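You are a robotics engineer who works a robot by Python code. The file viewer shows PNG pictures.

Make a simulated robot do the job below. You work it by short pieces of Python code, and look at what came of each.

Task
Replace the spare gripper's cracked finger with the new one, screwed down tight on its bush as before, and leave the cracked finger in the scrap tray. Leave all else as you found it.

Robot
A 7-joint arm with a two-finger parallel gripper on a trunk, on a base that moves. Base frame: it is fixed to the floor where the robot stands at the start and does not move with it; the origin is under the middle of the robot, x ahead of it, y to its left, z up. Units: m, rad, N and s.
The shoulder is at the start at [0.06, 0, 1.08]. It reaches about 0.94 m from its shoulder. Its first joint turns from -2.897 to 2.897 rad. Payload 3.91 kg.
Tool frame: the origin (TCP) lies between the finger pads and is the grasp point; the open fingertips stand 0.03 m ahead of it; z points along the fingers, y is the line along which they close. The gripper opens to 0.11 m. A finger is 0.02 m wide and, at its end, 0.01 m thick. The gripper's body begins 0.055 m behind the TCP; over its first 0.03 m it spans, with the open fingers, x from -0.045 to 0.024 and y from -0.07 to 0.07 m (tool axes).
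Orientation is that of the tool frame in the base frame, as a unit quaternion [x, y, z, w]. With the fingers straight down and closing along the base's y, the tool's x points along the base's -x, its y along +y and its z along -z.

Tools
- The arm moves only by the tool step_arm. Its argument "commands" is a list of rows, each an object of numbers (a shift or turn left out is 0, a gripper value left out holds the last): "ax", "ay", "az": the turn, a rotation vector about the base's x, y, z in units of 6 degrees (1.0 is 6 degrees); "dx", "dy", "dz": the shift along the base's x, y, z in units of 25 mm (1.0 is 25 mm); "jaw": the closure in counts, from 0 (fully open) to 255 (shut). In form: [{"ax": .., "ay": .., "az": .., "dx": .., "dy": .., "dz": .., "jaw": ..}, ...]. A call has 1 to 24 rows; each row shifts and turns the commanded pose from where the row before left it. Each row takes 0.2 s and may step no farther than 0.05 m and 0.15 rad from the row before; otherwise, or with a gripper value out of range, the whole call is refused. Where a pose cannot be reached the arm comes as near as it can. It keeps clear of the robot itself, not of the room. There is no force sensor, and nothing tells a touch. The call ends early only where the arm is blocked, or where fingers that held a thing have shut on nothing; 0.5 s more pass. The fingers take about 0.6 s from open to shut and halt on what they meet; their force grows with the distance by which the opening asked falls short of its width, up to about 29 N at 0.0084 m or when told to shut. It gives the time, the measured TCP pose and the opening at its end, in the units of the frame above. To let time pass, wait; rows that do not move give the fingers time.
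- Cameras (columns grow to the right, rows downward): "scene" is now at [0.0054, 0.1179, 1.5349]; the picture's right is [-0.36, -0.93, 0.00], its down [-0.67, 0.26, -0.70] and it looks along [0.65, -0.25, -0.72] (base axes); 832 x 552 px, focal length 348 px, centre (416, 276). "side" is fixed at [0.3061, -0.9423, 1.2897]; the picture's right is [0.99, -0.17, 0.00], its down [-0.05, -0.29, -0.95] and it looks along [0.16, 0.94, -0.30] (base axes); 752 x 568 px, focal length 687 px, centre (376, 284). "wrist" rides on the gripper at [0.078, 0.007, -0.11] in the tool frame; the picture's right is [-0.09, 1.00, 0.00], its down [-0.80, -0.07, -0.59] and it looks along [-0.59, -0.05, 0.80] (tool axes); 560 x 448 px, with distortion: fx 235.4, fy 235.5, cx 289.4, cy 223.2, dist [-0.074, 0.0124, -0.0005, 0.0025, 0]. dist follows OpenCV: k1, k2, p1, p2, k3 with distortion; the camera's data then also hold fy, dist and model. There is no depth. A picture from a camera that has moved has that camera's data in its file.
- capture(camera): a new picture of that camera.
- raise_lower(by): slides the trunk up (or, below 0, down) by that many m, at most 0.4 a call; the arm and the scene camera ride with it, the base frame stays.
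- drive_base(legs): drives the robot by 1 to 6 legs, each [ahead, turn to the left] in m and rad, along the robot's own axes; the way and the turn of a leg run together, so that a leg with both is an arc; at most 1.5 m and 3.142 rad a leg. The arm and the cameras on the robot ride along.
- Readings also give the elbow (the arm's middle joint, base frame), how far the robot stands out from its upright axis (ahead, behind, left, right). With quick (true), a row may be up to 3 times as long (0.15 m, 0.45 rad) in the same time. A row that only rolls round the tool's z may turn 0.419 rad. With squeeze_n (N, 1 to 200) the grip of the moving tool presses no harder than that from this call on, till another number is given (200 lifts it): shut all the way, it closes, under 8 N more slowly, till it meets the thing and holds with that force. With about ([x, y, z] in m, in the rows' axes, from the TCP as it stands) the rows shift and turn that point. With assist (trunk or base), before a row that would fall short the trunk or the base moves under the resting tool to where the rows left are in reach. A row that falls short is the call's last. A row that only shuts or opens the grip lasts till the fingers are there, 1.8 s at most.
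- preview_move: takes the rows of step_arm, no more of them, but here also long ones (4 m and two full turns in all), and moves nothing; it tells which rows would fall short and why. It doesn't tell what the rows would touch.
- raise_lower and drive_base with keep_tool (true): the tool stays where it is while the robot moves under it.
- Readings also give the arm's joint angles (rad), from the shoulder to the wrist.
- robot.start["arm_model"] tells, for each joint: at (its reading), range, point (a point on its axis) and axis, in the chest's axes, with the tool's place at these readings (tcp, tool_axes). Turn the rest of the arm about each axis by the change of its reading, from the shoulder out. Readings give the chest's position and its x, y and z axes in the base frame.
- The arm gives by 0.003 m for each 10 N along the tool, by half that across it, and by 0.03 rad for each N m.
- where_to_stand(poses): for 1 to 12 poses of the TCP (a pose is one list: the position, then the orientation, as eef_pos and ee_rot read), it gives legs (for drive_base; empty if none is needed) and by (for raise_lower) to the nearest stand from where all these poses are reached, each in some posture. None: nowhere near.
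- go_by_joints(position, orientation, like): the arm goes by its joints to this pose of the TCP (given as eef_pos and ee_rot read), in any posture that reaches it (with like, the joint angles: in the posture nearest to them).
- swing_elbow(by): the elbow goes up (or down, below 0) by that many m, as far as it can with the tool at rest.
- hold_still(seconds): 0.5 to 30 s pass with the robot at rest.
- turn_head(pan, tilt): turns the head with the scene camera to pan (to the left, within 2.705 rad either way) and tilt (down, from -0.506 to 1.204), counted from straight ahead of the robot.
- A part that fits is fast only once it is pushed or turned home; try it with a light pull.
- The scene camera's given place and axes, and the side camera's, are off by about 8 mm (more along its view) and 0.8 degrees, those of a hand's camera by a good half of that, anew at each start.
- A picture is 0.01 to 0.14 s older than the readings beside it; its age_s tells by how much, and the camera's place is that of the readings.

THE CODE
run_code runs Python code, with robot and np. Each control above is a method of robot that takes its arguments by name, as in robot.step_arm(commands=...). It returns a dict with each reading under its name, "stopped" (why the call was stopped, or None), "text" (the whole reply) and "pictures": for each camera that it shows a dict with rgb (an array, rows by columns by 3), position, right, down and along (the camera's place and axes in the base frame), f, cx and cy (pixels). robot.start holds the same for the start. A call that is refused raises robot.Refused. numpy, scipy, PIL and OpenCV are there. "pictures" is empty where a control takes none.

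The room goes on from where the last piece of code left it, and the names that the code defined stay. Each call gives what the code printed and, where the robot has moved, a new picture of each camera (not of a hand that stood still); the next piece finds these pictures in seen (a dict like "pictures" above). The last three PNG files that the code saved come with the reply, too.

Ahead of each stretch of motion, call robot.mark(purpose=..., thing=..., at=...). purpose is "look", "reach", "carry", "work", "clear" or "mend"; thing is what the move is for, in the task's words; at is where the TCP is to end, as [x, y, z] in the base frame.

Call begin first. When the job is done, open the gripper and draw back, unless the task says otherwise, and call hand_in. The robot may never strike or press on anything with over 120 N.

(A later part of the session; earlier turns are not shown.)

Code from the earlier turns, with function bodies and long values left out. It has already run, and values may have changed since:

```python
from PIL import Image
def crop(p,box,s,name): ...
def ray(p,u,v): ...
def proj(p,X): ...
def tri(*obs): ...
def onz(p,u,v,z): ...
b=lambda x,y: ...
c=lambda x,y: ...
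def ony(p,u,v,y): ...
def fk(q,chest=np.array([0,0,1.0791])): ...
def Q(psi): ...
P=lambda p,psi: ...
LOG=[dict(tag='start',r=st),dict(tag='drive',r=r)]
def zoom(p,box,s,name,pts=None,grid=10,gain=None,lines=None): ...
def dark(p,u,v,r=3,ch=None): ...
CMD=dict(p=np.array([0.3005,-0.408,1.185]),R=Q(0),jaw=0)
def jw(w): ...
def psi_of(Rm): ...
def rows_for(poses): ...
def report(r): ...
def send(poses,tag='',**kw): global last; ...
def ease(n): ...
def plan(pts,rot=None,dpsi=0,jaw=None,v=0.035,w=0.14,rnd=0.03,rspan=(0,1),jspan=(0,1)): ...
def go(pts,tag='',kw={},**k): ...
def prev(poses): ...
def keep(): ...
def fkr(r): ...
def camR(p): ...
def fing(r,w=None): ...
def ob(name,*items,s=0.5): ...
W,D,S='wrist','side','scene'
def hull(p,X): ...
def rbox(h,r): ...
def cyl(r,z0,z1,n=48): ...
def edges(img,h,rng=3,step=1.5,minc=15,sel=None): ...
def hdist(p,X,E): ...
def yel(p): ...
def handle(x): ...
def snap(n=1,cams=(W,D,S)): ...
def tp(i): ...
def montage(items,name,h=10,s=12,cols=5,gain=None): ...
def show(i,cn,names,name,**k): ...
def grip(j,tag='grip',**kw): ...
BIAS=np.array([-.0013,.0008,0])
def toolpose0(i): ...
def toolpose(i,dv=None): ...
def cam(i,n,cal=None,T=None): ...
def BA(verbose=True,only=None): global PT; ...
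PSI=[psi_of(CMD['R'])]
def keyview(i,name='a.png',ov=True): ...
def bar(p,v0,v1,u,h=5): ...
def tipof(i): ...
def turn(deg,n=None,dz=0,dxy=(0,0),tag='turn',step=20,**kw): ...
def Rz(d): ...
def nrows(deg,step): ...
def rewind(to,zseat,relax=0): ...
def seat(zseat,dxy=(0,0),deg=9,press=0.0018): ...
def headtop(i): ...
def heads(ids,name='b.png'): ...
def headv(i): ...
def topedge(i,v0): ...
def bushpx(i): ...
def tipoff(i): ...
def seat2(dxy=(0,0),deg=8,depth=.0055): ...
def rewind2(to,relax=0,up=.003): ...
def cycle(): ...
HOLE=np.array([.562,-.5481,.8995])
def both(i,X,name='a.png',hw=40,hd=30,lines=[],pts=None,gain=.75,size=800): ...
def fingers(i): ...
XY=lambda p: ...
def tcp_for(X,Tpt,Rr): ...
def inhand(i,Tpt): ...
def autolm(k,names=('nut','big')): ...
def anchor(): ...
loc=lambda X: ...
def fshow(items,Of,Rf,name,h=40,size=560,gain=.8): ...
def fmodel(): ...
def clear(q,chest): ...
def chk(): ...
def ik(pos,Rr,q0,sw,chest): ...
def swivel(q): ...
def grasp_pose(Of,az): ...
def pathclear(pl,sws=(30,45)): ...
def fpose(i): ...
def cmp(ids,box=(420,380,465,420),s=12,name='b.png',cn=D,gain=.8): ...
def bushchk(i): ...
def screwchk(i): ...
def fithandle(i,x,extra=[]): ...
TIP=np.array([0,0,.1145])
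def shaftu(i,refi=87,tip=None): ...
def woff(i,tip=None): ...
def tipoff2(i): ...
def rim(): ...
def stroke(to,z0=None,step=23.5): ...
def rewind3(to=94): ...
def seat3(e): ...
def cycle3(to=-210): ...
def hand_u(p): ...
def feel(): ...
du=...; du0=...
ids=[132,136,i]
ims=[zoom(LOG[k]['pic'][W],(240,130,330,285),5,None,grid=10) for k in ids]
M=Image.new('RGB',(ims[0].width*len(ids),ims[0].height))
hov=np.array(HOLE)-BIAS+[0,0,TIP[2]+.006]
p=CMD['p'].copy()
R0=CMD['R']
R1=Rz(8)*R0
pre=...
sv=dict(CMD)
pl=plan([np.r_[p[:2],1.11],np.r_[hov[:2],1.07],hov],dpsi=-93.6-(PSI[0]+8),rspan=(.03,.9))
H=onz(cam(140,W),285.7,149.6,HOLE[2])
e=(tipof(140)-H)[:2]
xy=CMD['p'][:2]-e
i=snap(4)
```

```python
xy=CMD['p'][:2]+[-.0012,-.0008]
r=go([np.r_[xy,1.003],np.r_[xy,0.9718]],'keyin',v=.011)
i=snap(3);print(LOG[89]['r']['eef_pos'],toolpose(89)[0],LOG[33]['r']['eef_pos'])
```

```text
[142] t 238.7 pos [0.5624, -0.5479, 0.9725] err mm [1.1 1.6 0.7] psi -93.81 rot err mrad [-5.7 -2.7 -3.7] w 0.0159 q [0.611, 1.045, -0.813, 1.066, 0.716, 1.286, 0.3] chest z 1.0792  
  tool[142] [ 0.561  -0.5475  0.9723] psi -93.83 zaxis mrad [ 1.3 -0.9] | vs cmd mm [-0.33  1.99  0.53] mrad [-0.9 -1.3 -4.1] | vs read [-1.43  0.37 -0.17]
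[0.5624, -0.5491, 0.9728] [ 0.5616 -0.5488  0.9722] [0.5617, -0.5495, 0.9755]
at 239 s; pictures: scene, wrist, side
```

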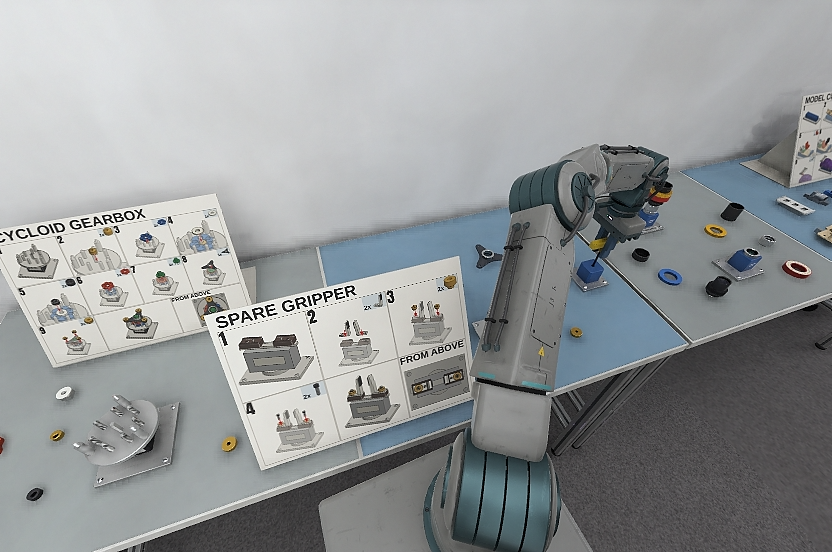

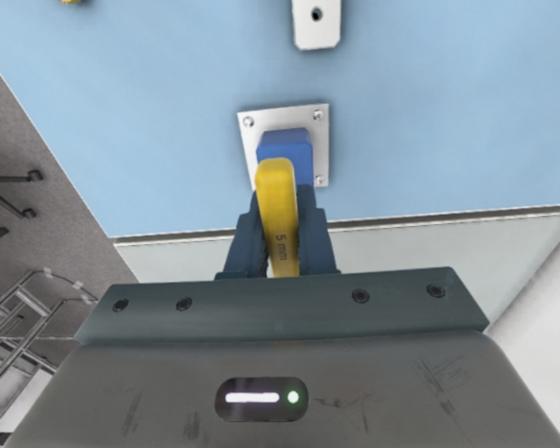

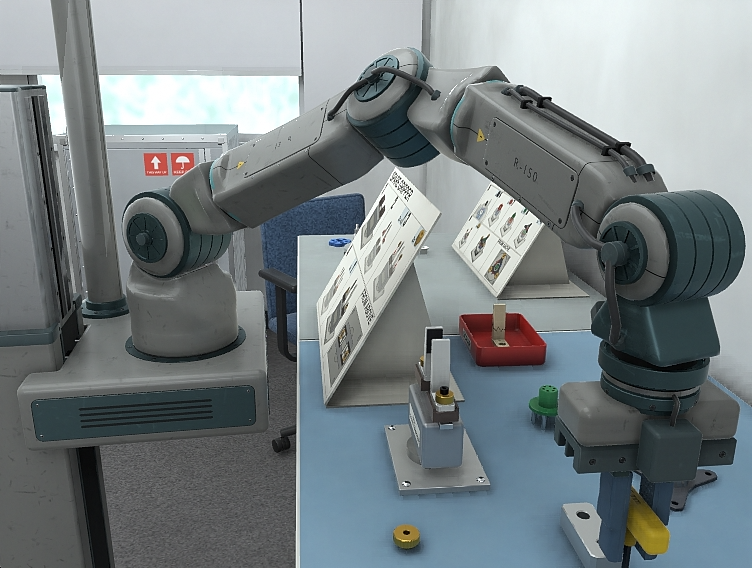

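```python
end=[0.47,-0.52,1.16]
robot.mark(purpose="clear",thing="hex key",at=end)
grip(jw(.04))
p=CMD['p'].copy()
go([np.r_[p[:2],1.09],end],'clear',jaw=0,jspan=(0,.7),rnd=.04)
i=snap(8)
A=LOG[i]['pic'];B=LOG[0]['pic'] if 'pic' in LOG[0] else None
print([k for k in range(6) if 'pic' in LOG[k]],[L['tag'] for L in LOG[:6]])
s0=robot.start['pictures']
M=Image.new('RGB',(1600,930))
M.paste(zoom(s0[D],(352,103,752,568),2,None,grid=0),(0,0));M.paste(zoom(A[D],(352,103,752,568),2,None,grid=0),(800,0));M.save('a.png')
k=[k for k in range(6) if 'pic' in LOG[k]][0]
M=Image.new('RGB',(1600,800))
M.paste(zoom(LOG[k]['pic'][S],(460,170,660,370),4,None,grid=0),(0,0));M.paste(zoom(A[S],(460,170,660,370),4,None,grid=0),(800,0));M.save('b.png')
M=Image.new('RGB',(1600,900))
M.paste(zoom(s0[D],(395,295,555,475),5,None,grid=0),(0,0));M.paste(zoom(A[D],(395,295,555,475),5,None,grid=0),(800,0));M.save('c.png')
```

```text
[143] t 239.3 pos [0.563, -0.5494, 0.9708] err mm [ 1.7  0.1 -1. ] psi -93.81 rot err mrad [-1.5 -1.4 -3.7] w 0.0401 q [0.611, 1.047, -0.813, 1.065, 0.716, 1.286, 0.3] chest z 1.0791  
[144] t 241.5 pos [0.471, -0.5187, 1.1581] err mm [ 1.   1.3 -1.9] psi -93.81 rot err mrad [-5.7 -2.7 -3.7] w 0.11 q [0.59, 0.712, -0.927, 1.164, 0.555, 1.503, 0.216] chest z 1.0797  
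  tool[144] [ 0.4699 -0.5183  1.1573] psi -93.74 zaxis mrad [ 0.9 -3.2] | vs cmd mm [-0.14  1.74 -2.68] mrad [-3.2 -0.9 -2.5] | vs read [-1.14  0.44 -0.78]
[0, 1, 2, 3, 4, 5] ['start', 'drive', 'prekey', 'keydown', 'grip', 'keycarry']
at 242 s; pictures: scene, wrist, side, a.png, b.png, c.png
```

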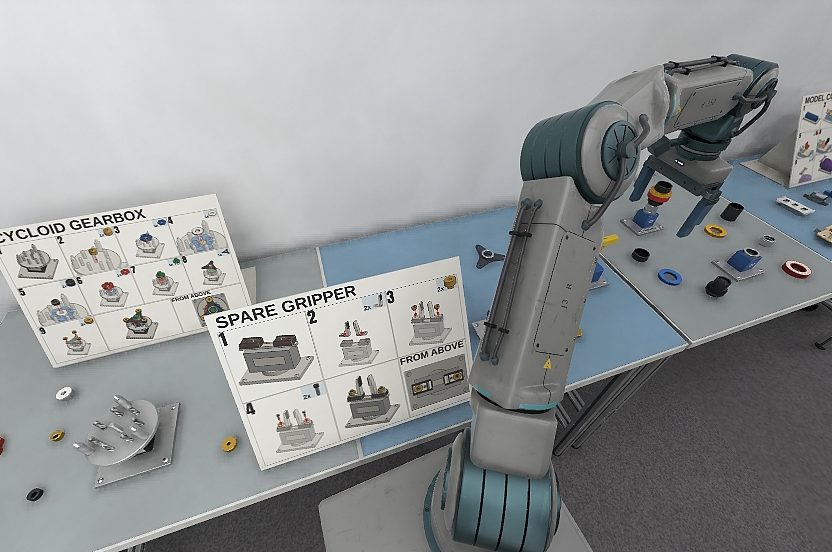

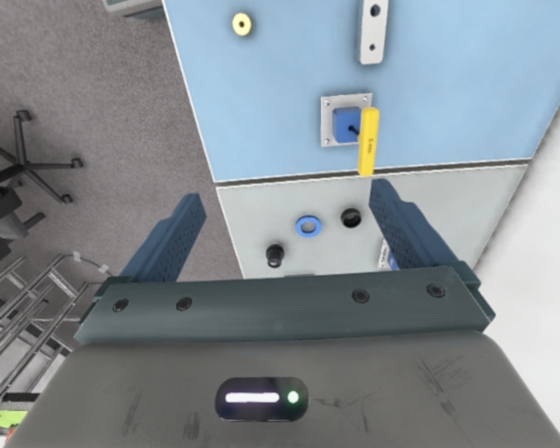

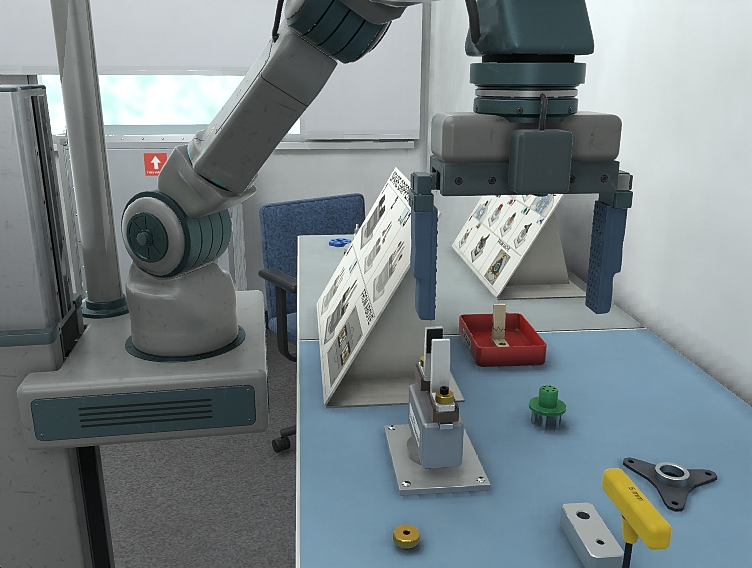

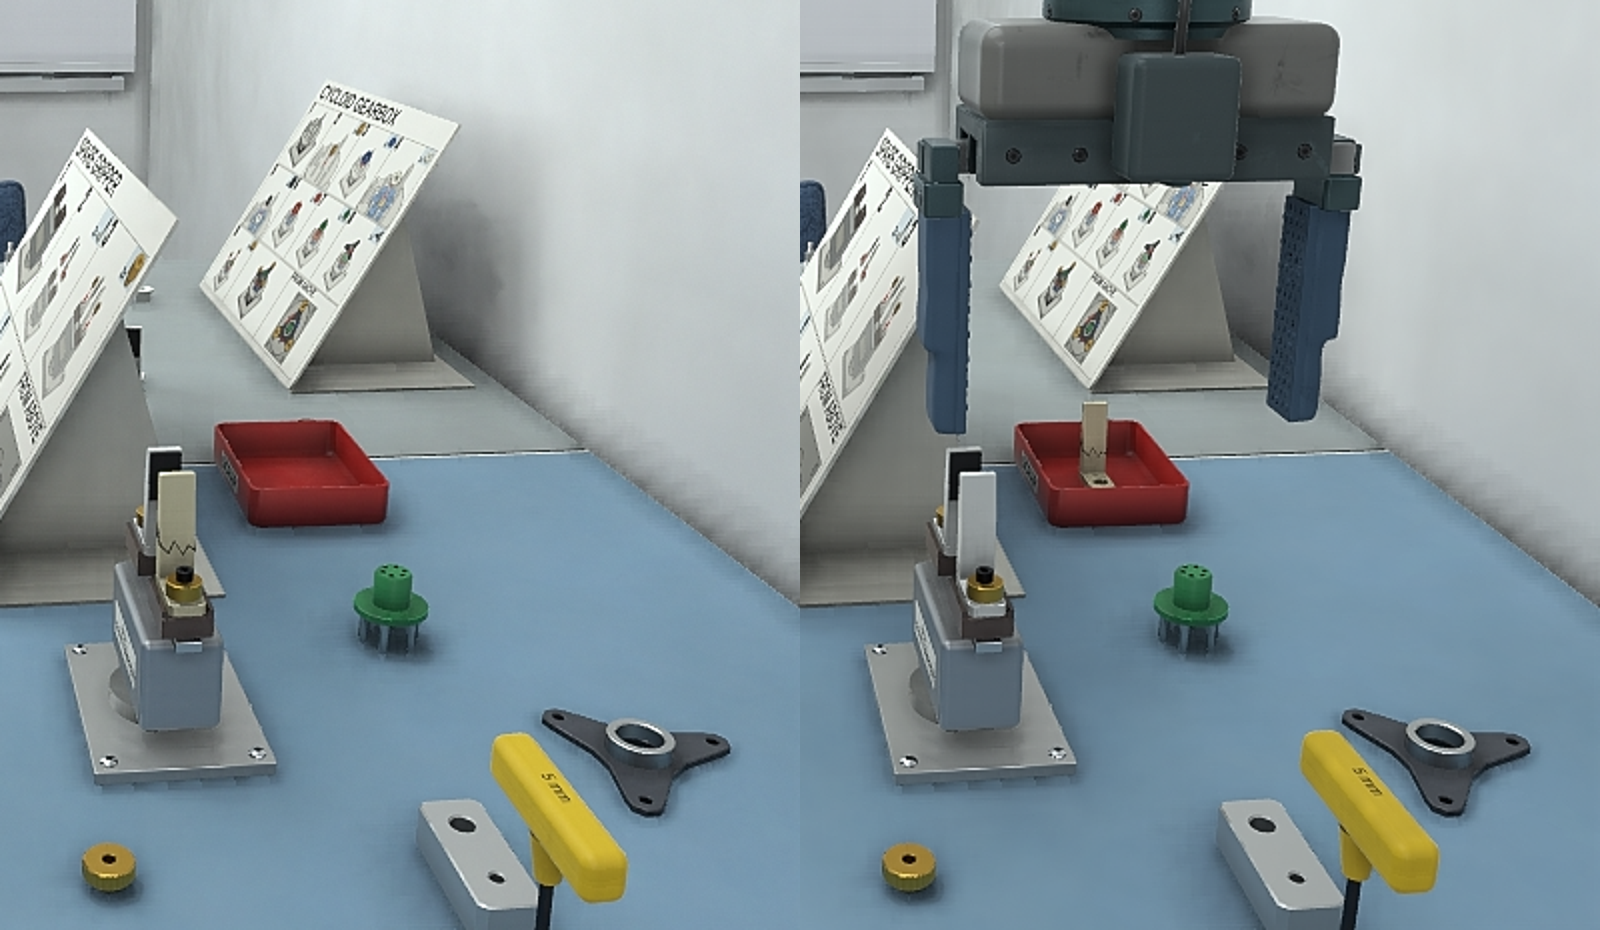

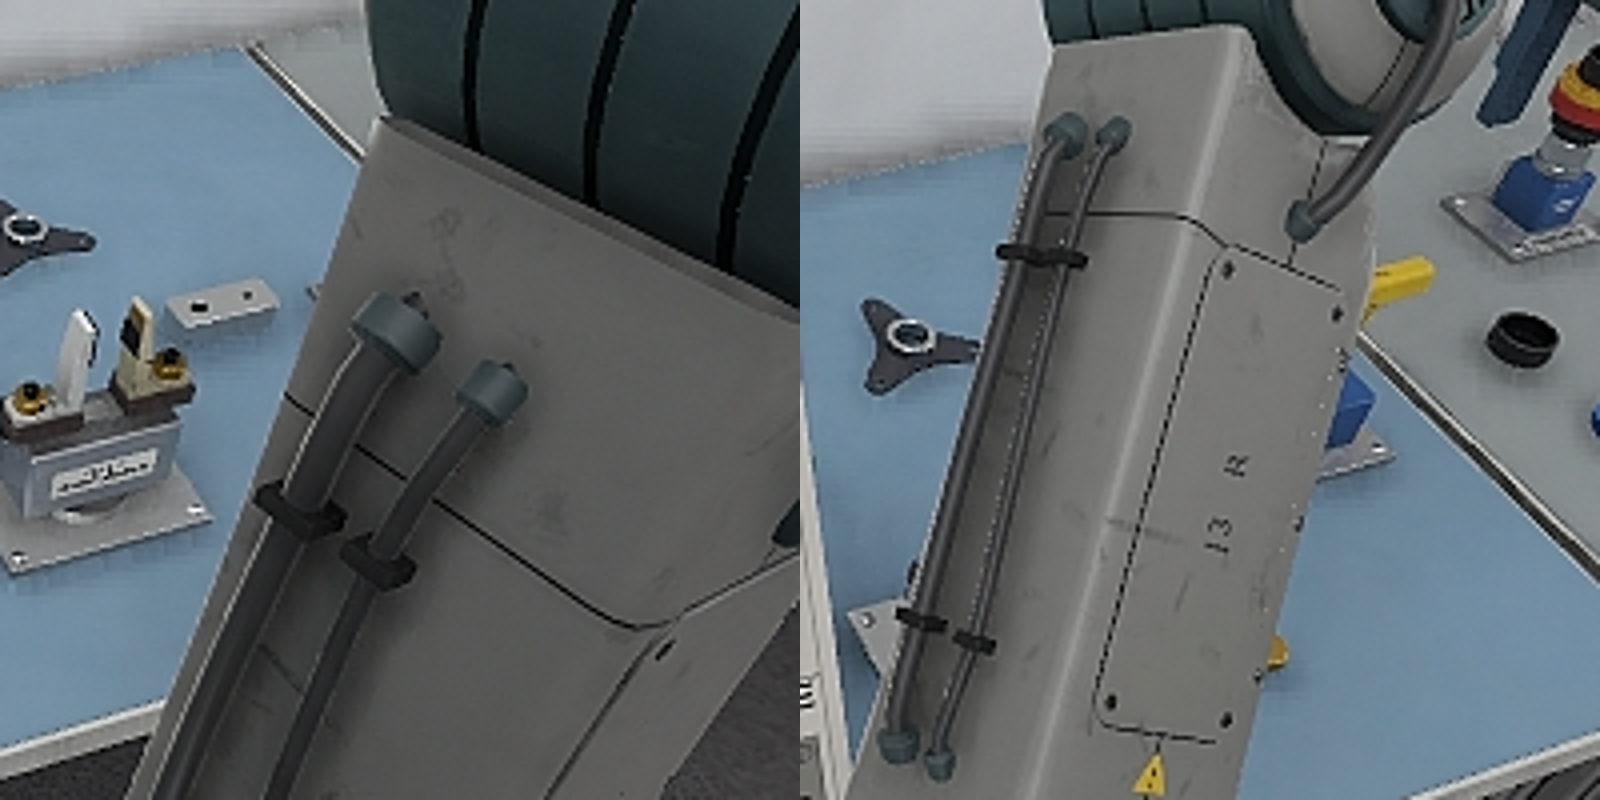

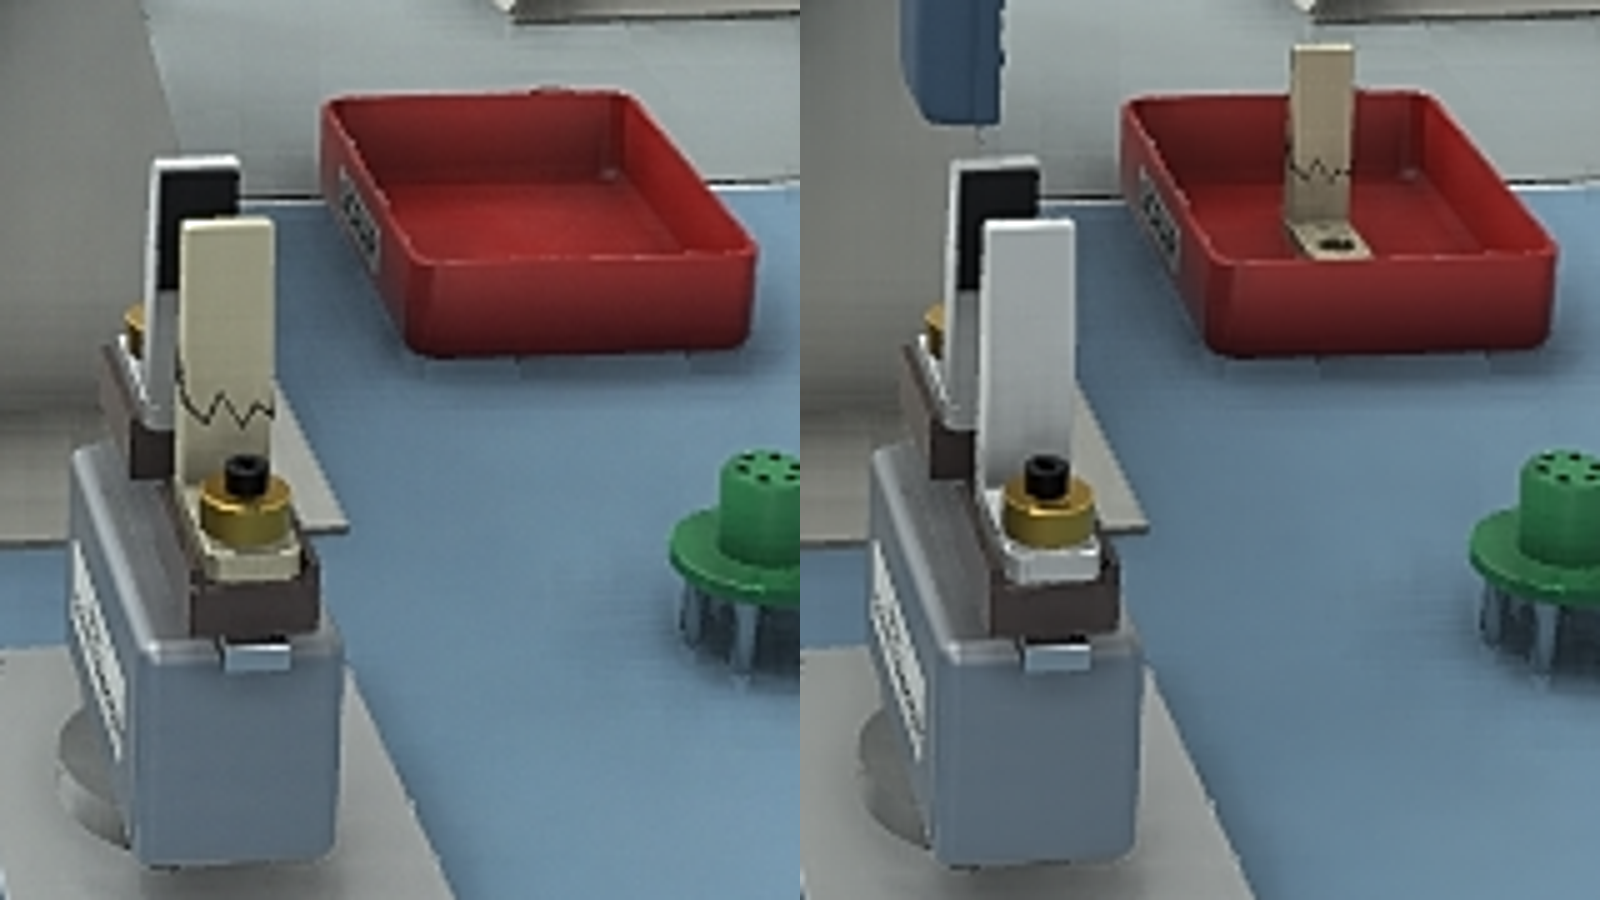

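```python
ks=[k for k in range(len(LOG)) if 'pic' in LOG[k] and D in LOG[k]['pic']]
sel=[ks[int(j)] for j in np.linspace(0,len(ks)-1,11)];sel.insert(1,1);print(sel,[LOG[k]['tag'] for k in sel])
M=Image.new('RGB',(1600,750))
for n,k in enumerate(sel):
    M.paste(zoom(LOG[k]['pic'][D],(485,300,525,325),10,None,grid=0),(400*(n%4),250*(n//4)))
M.save('a.png')
M=Image.new('RGB',(1248,1656))
M.paste(Image.fromarray(LOG[1]['pic'][S]['rgb']).resize((1248,828)),(0,0));M.paste(Image.fromarray(LOG[130]['pic'][S]['rgb']).resize((1248,828)),(0,828));M.save('b.png')
```

```text
[0, 1, 10, 25, 38, 50, 64, 73, 82, 93, 125, 144] ['start', 'drive', 'turn', 'turn', 'pull', 'release', 'newcarry', 'bushalign', 'screwalign', 'stroke', 'stroke', 'clear']
at 242 s; pictures: a.png, b.png
```

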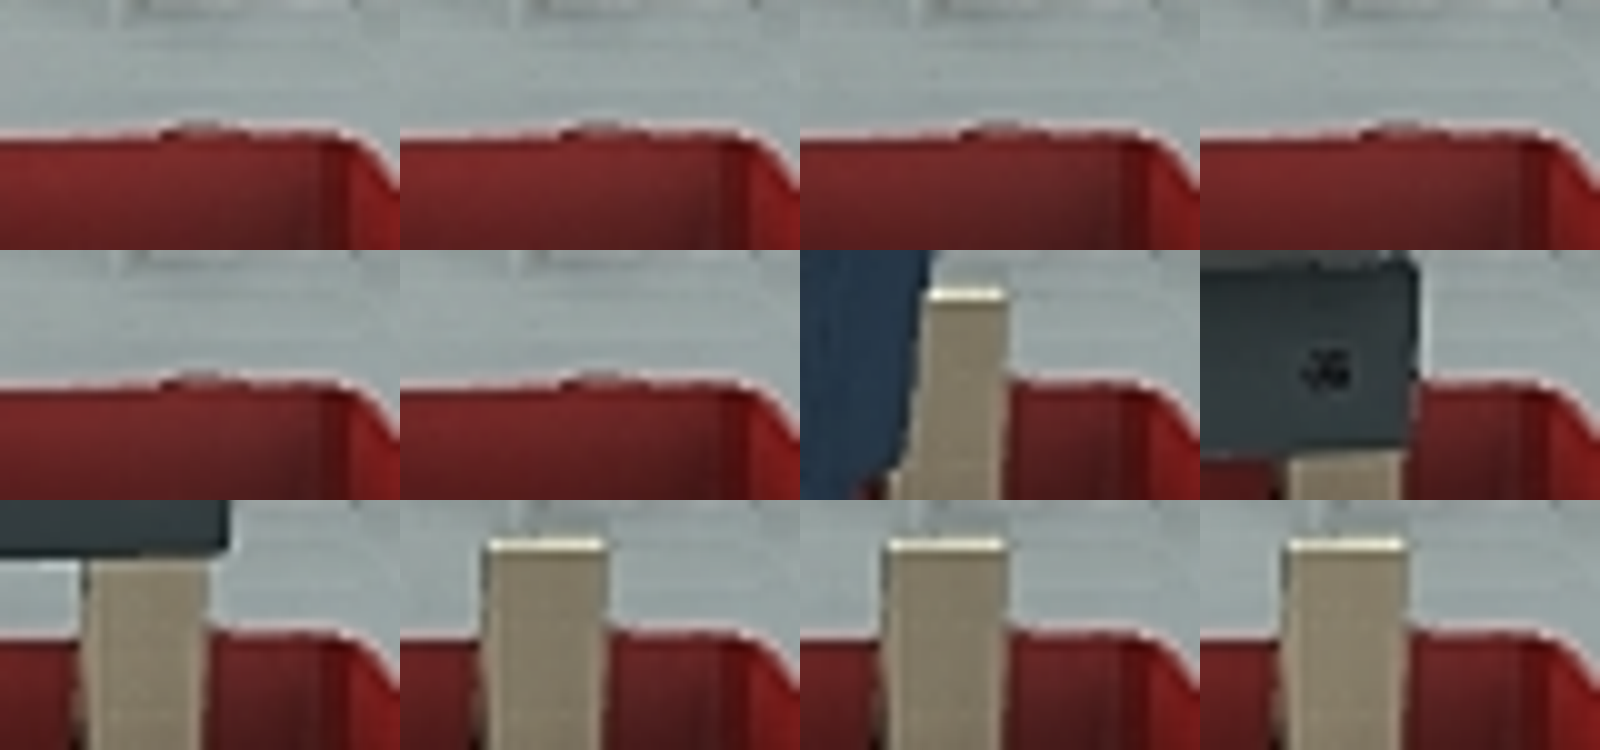

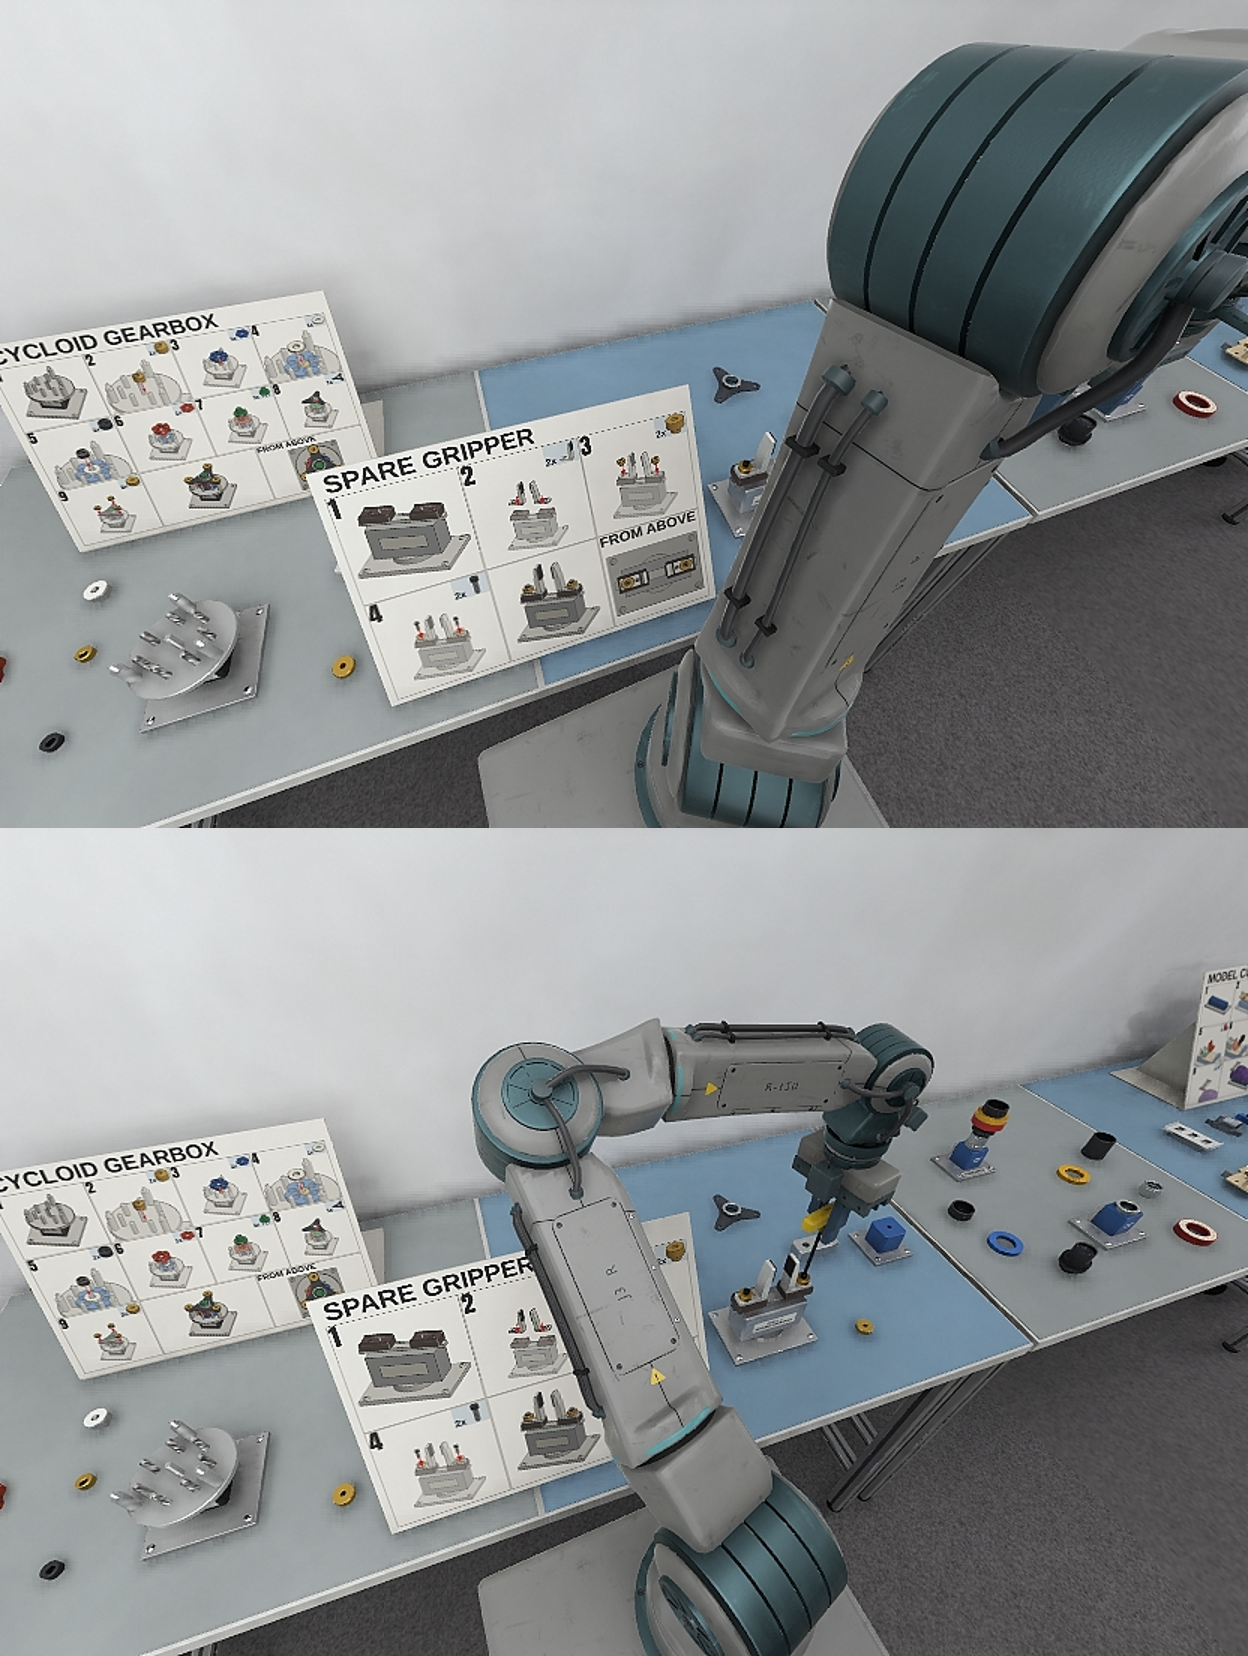

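Request:
hand_in()

```text
Handed in.
```

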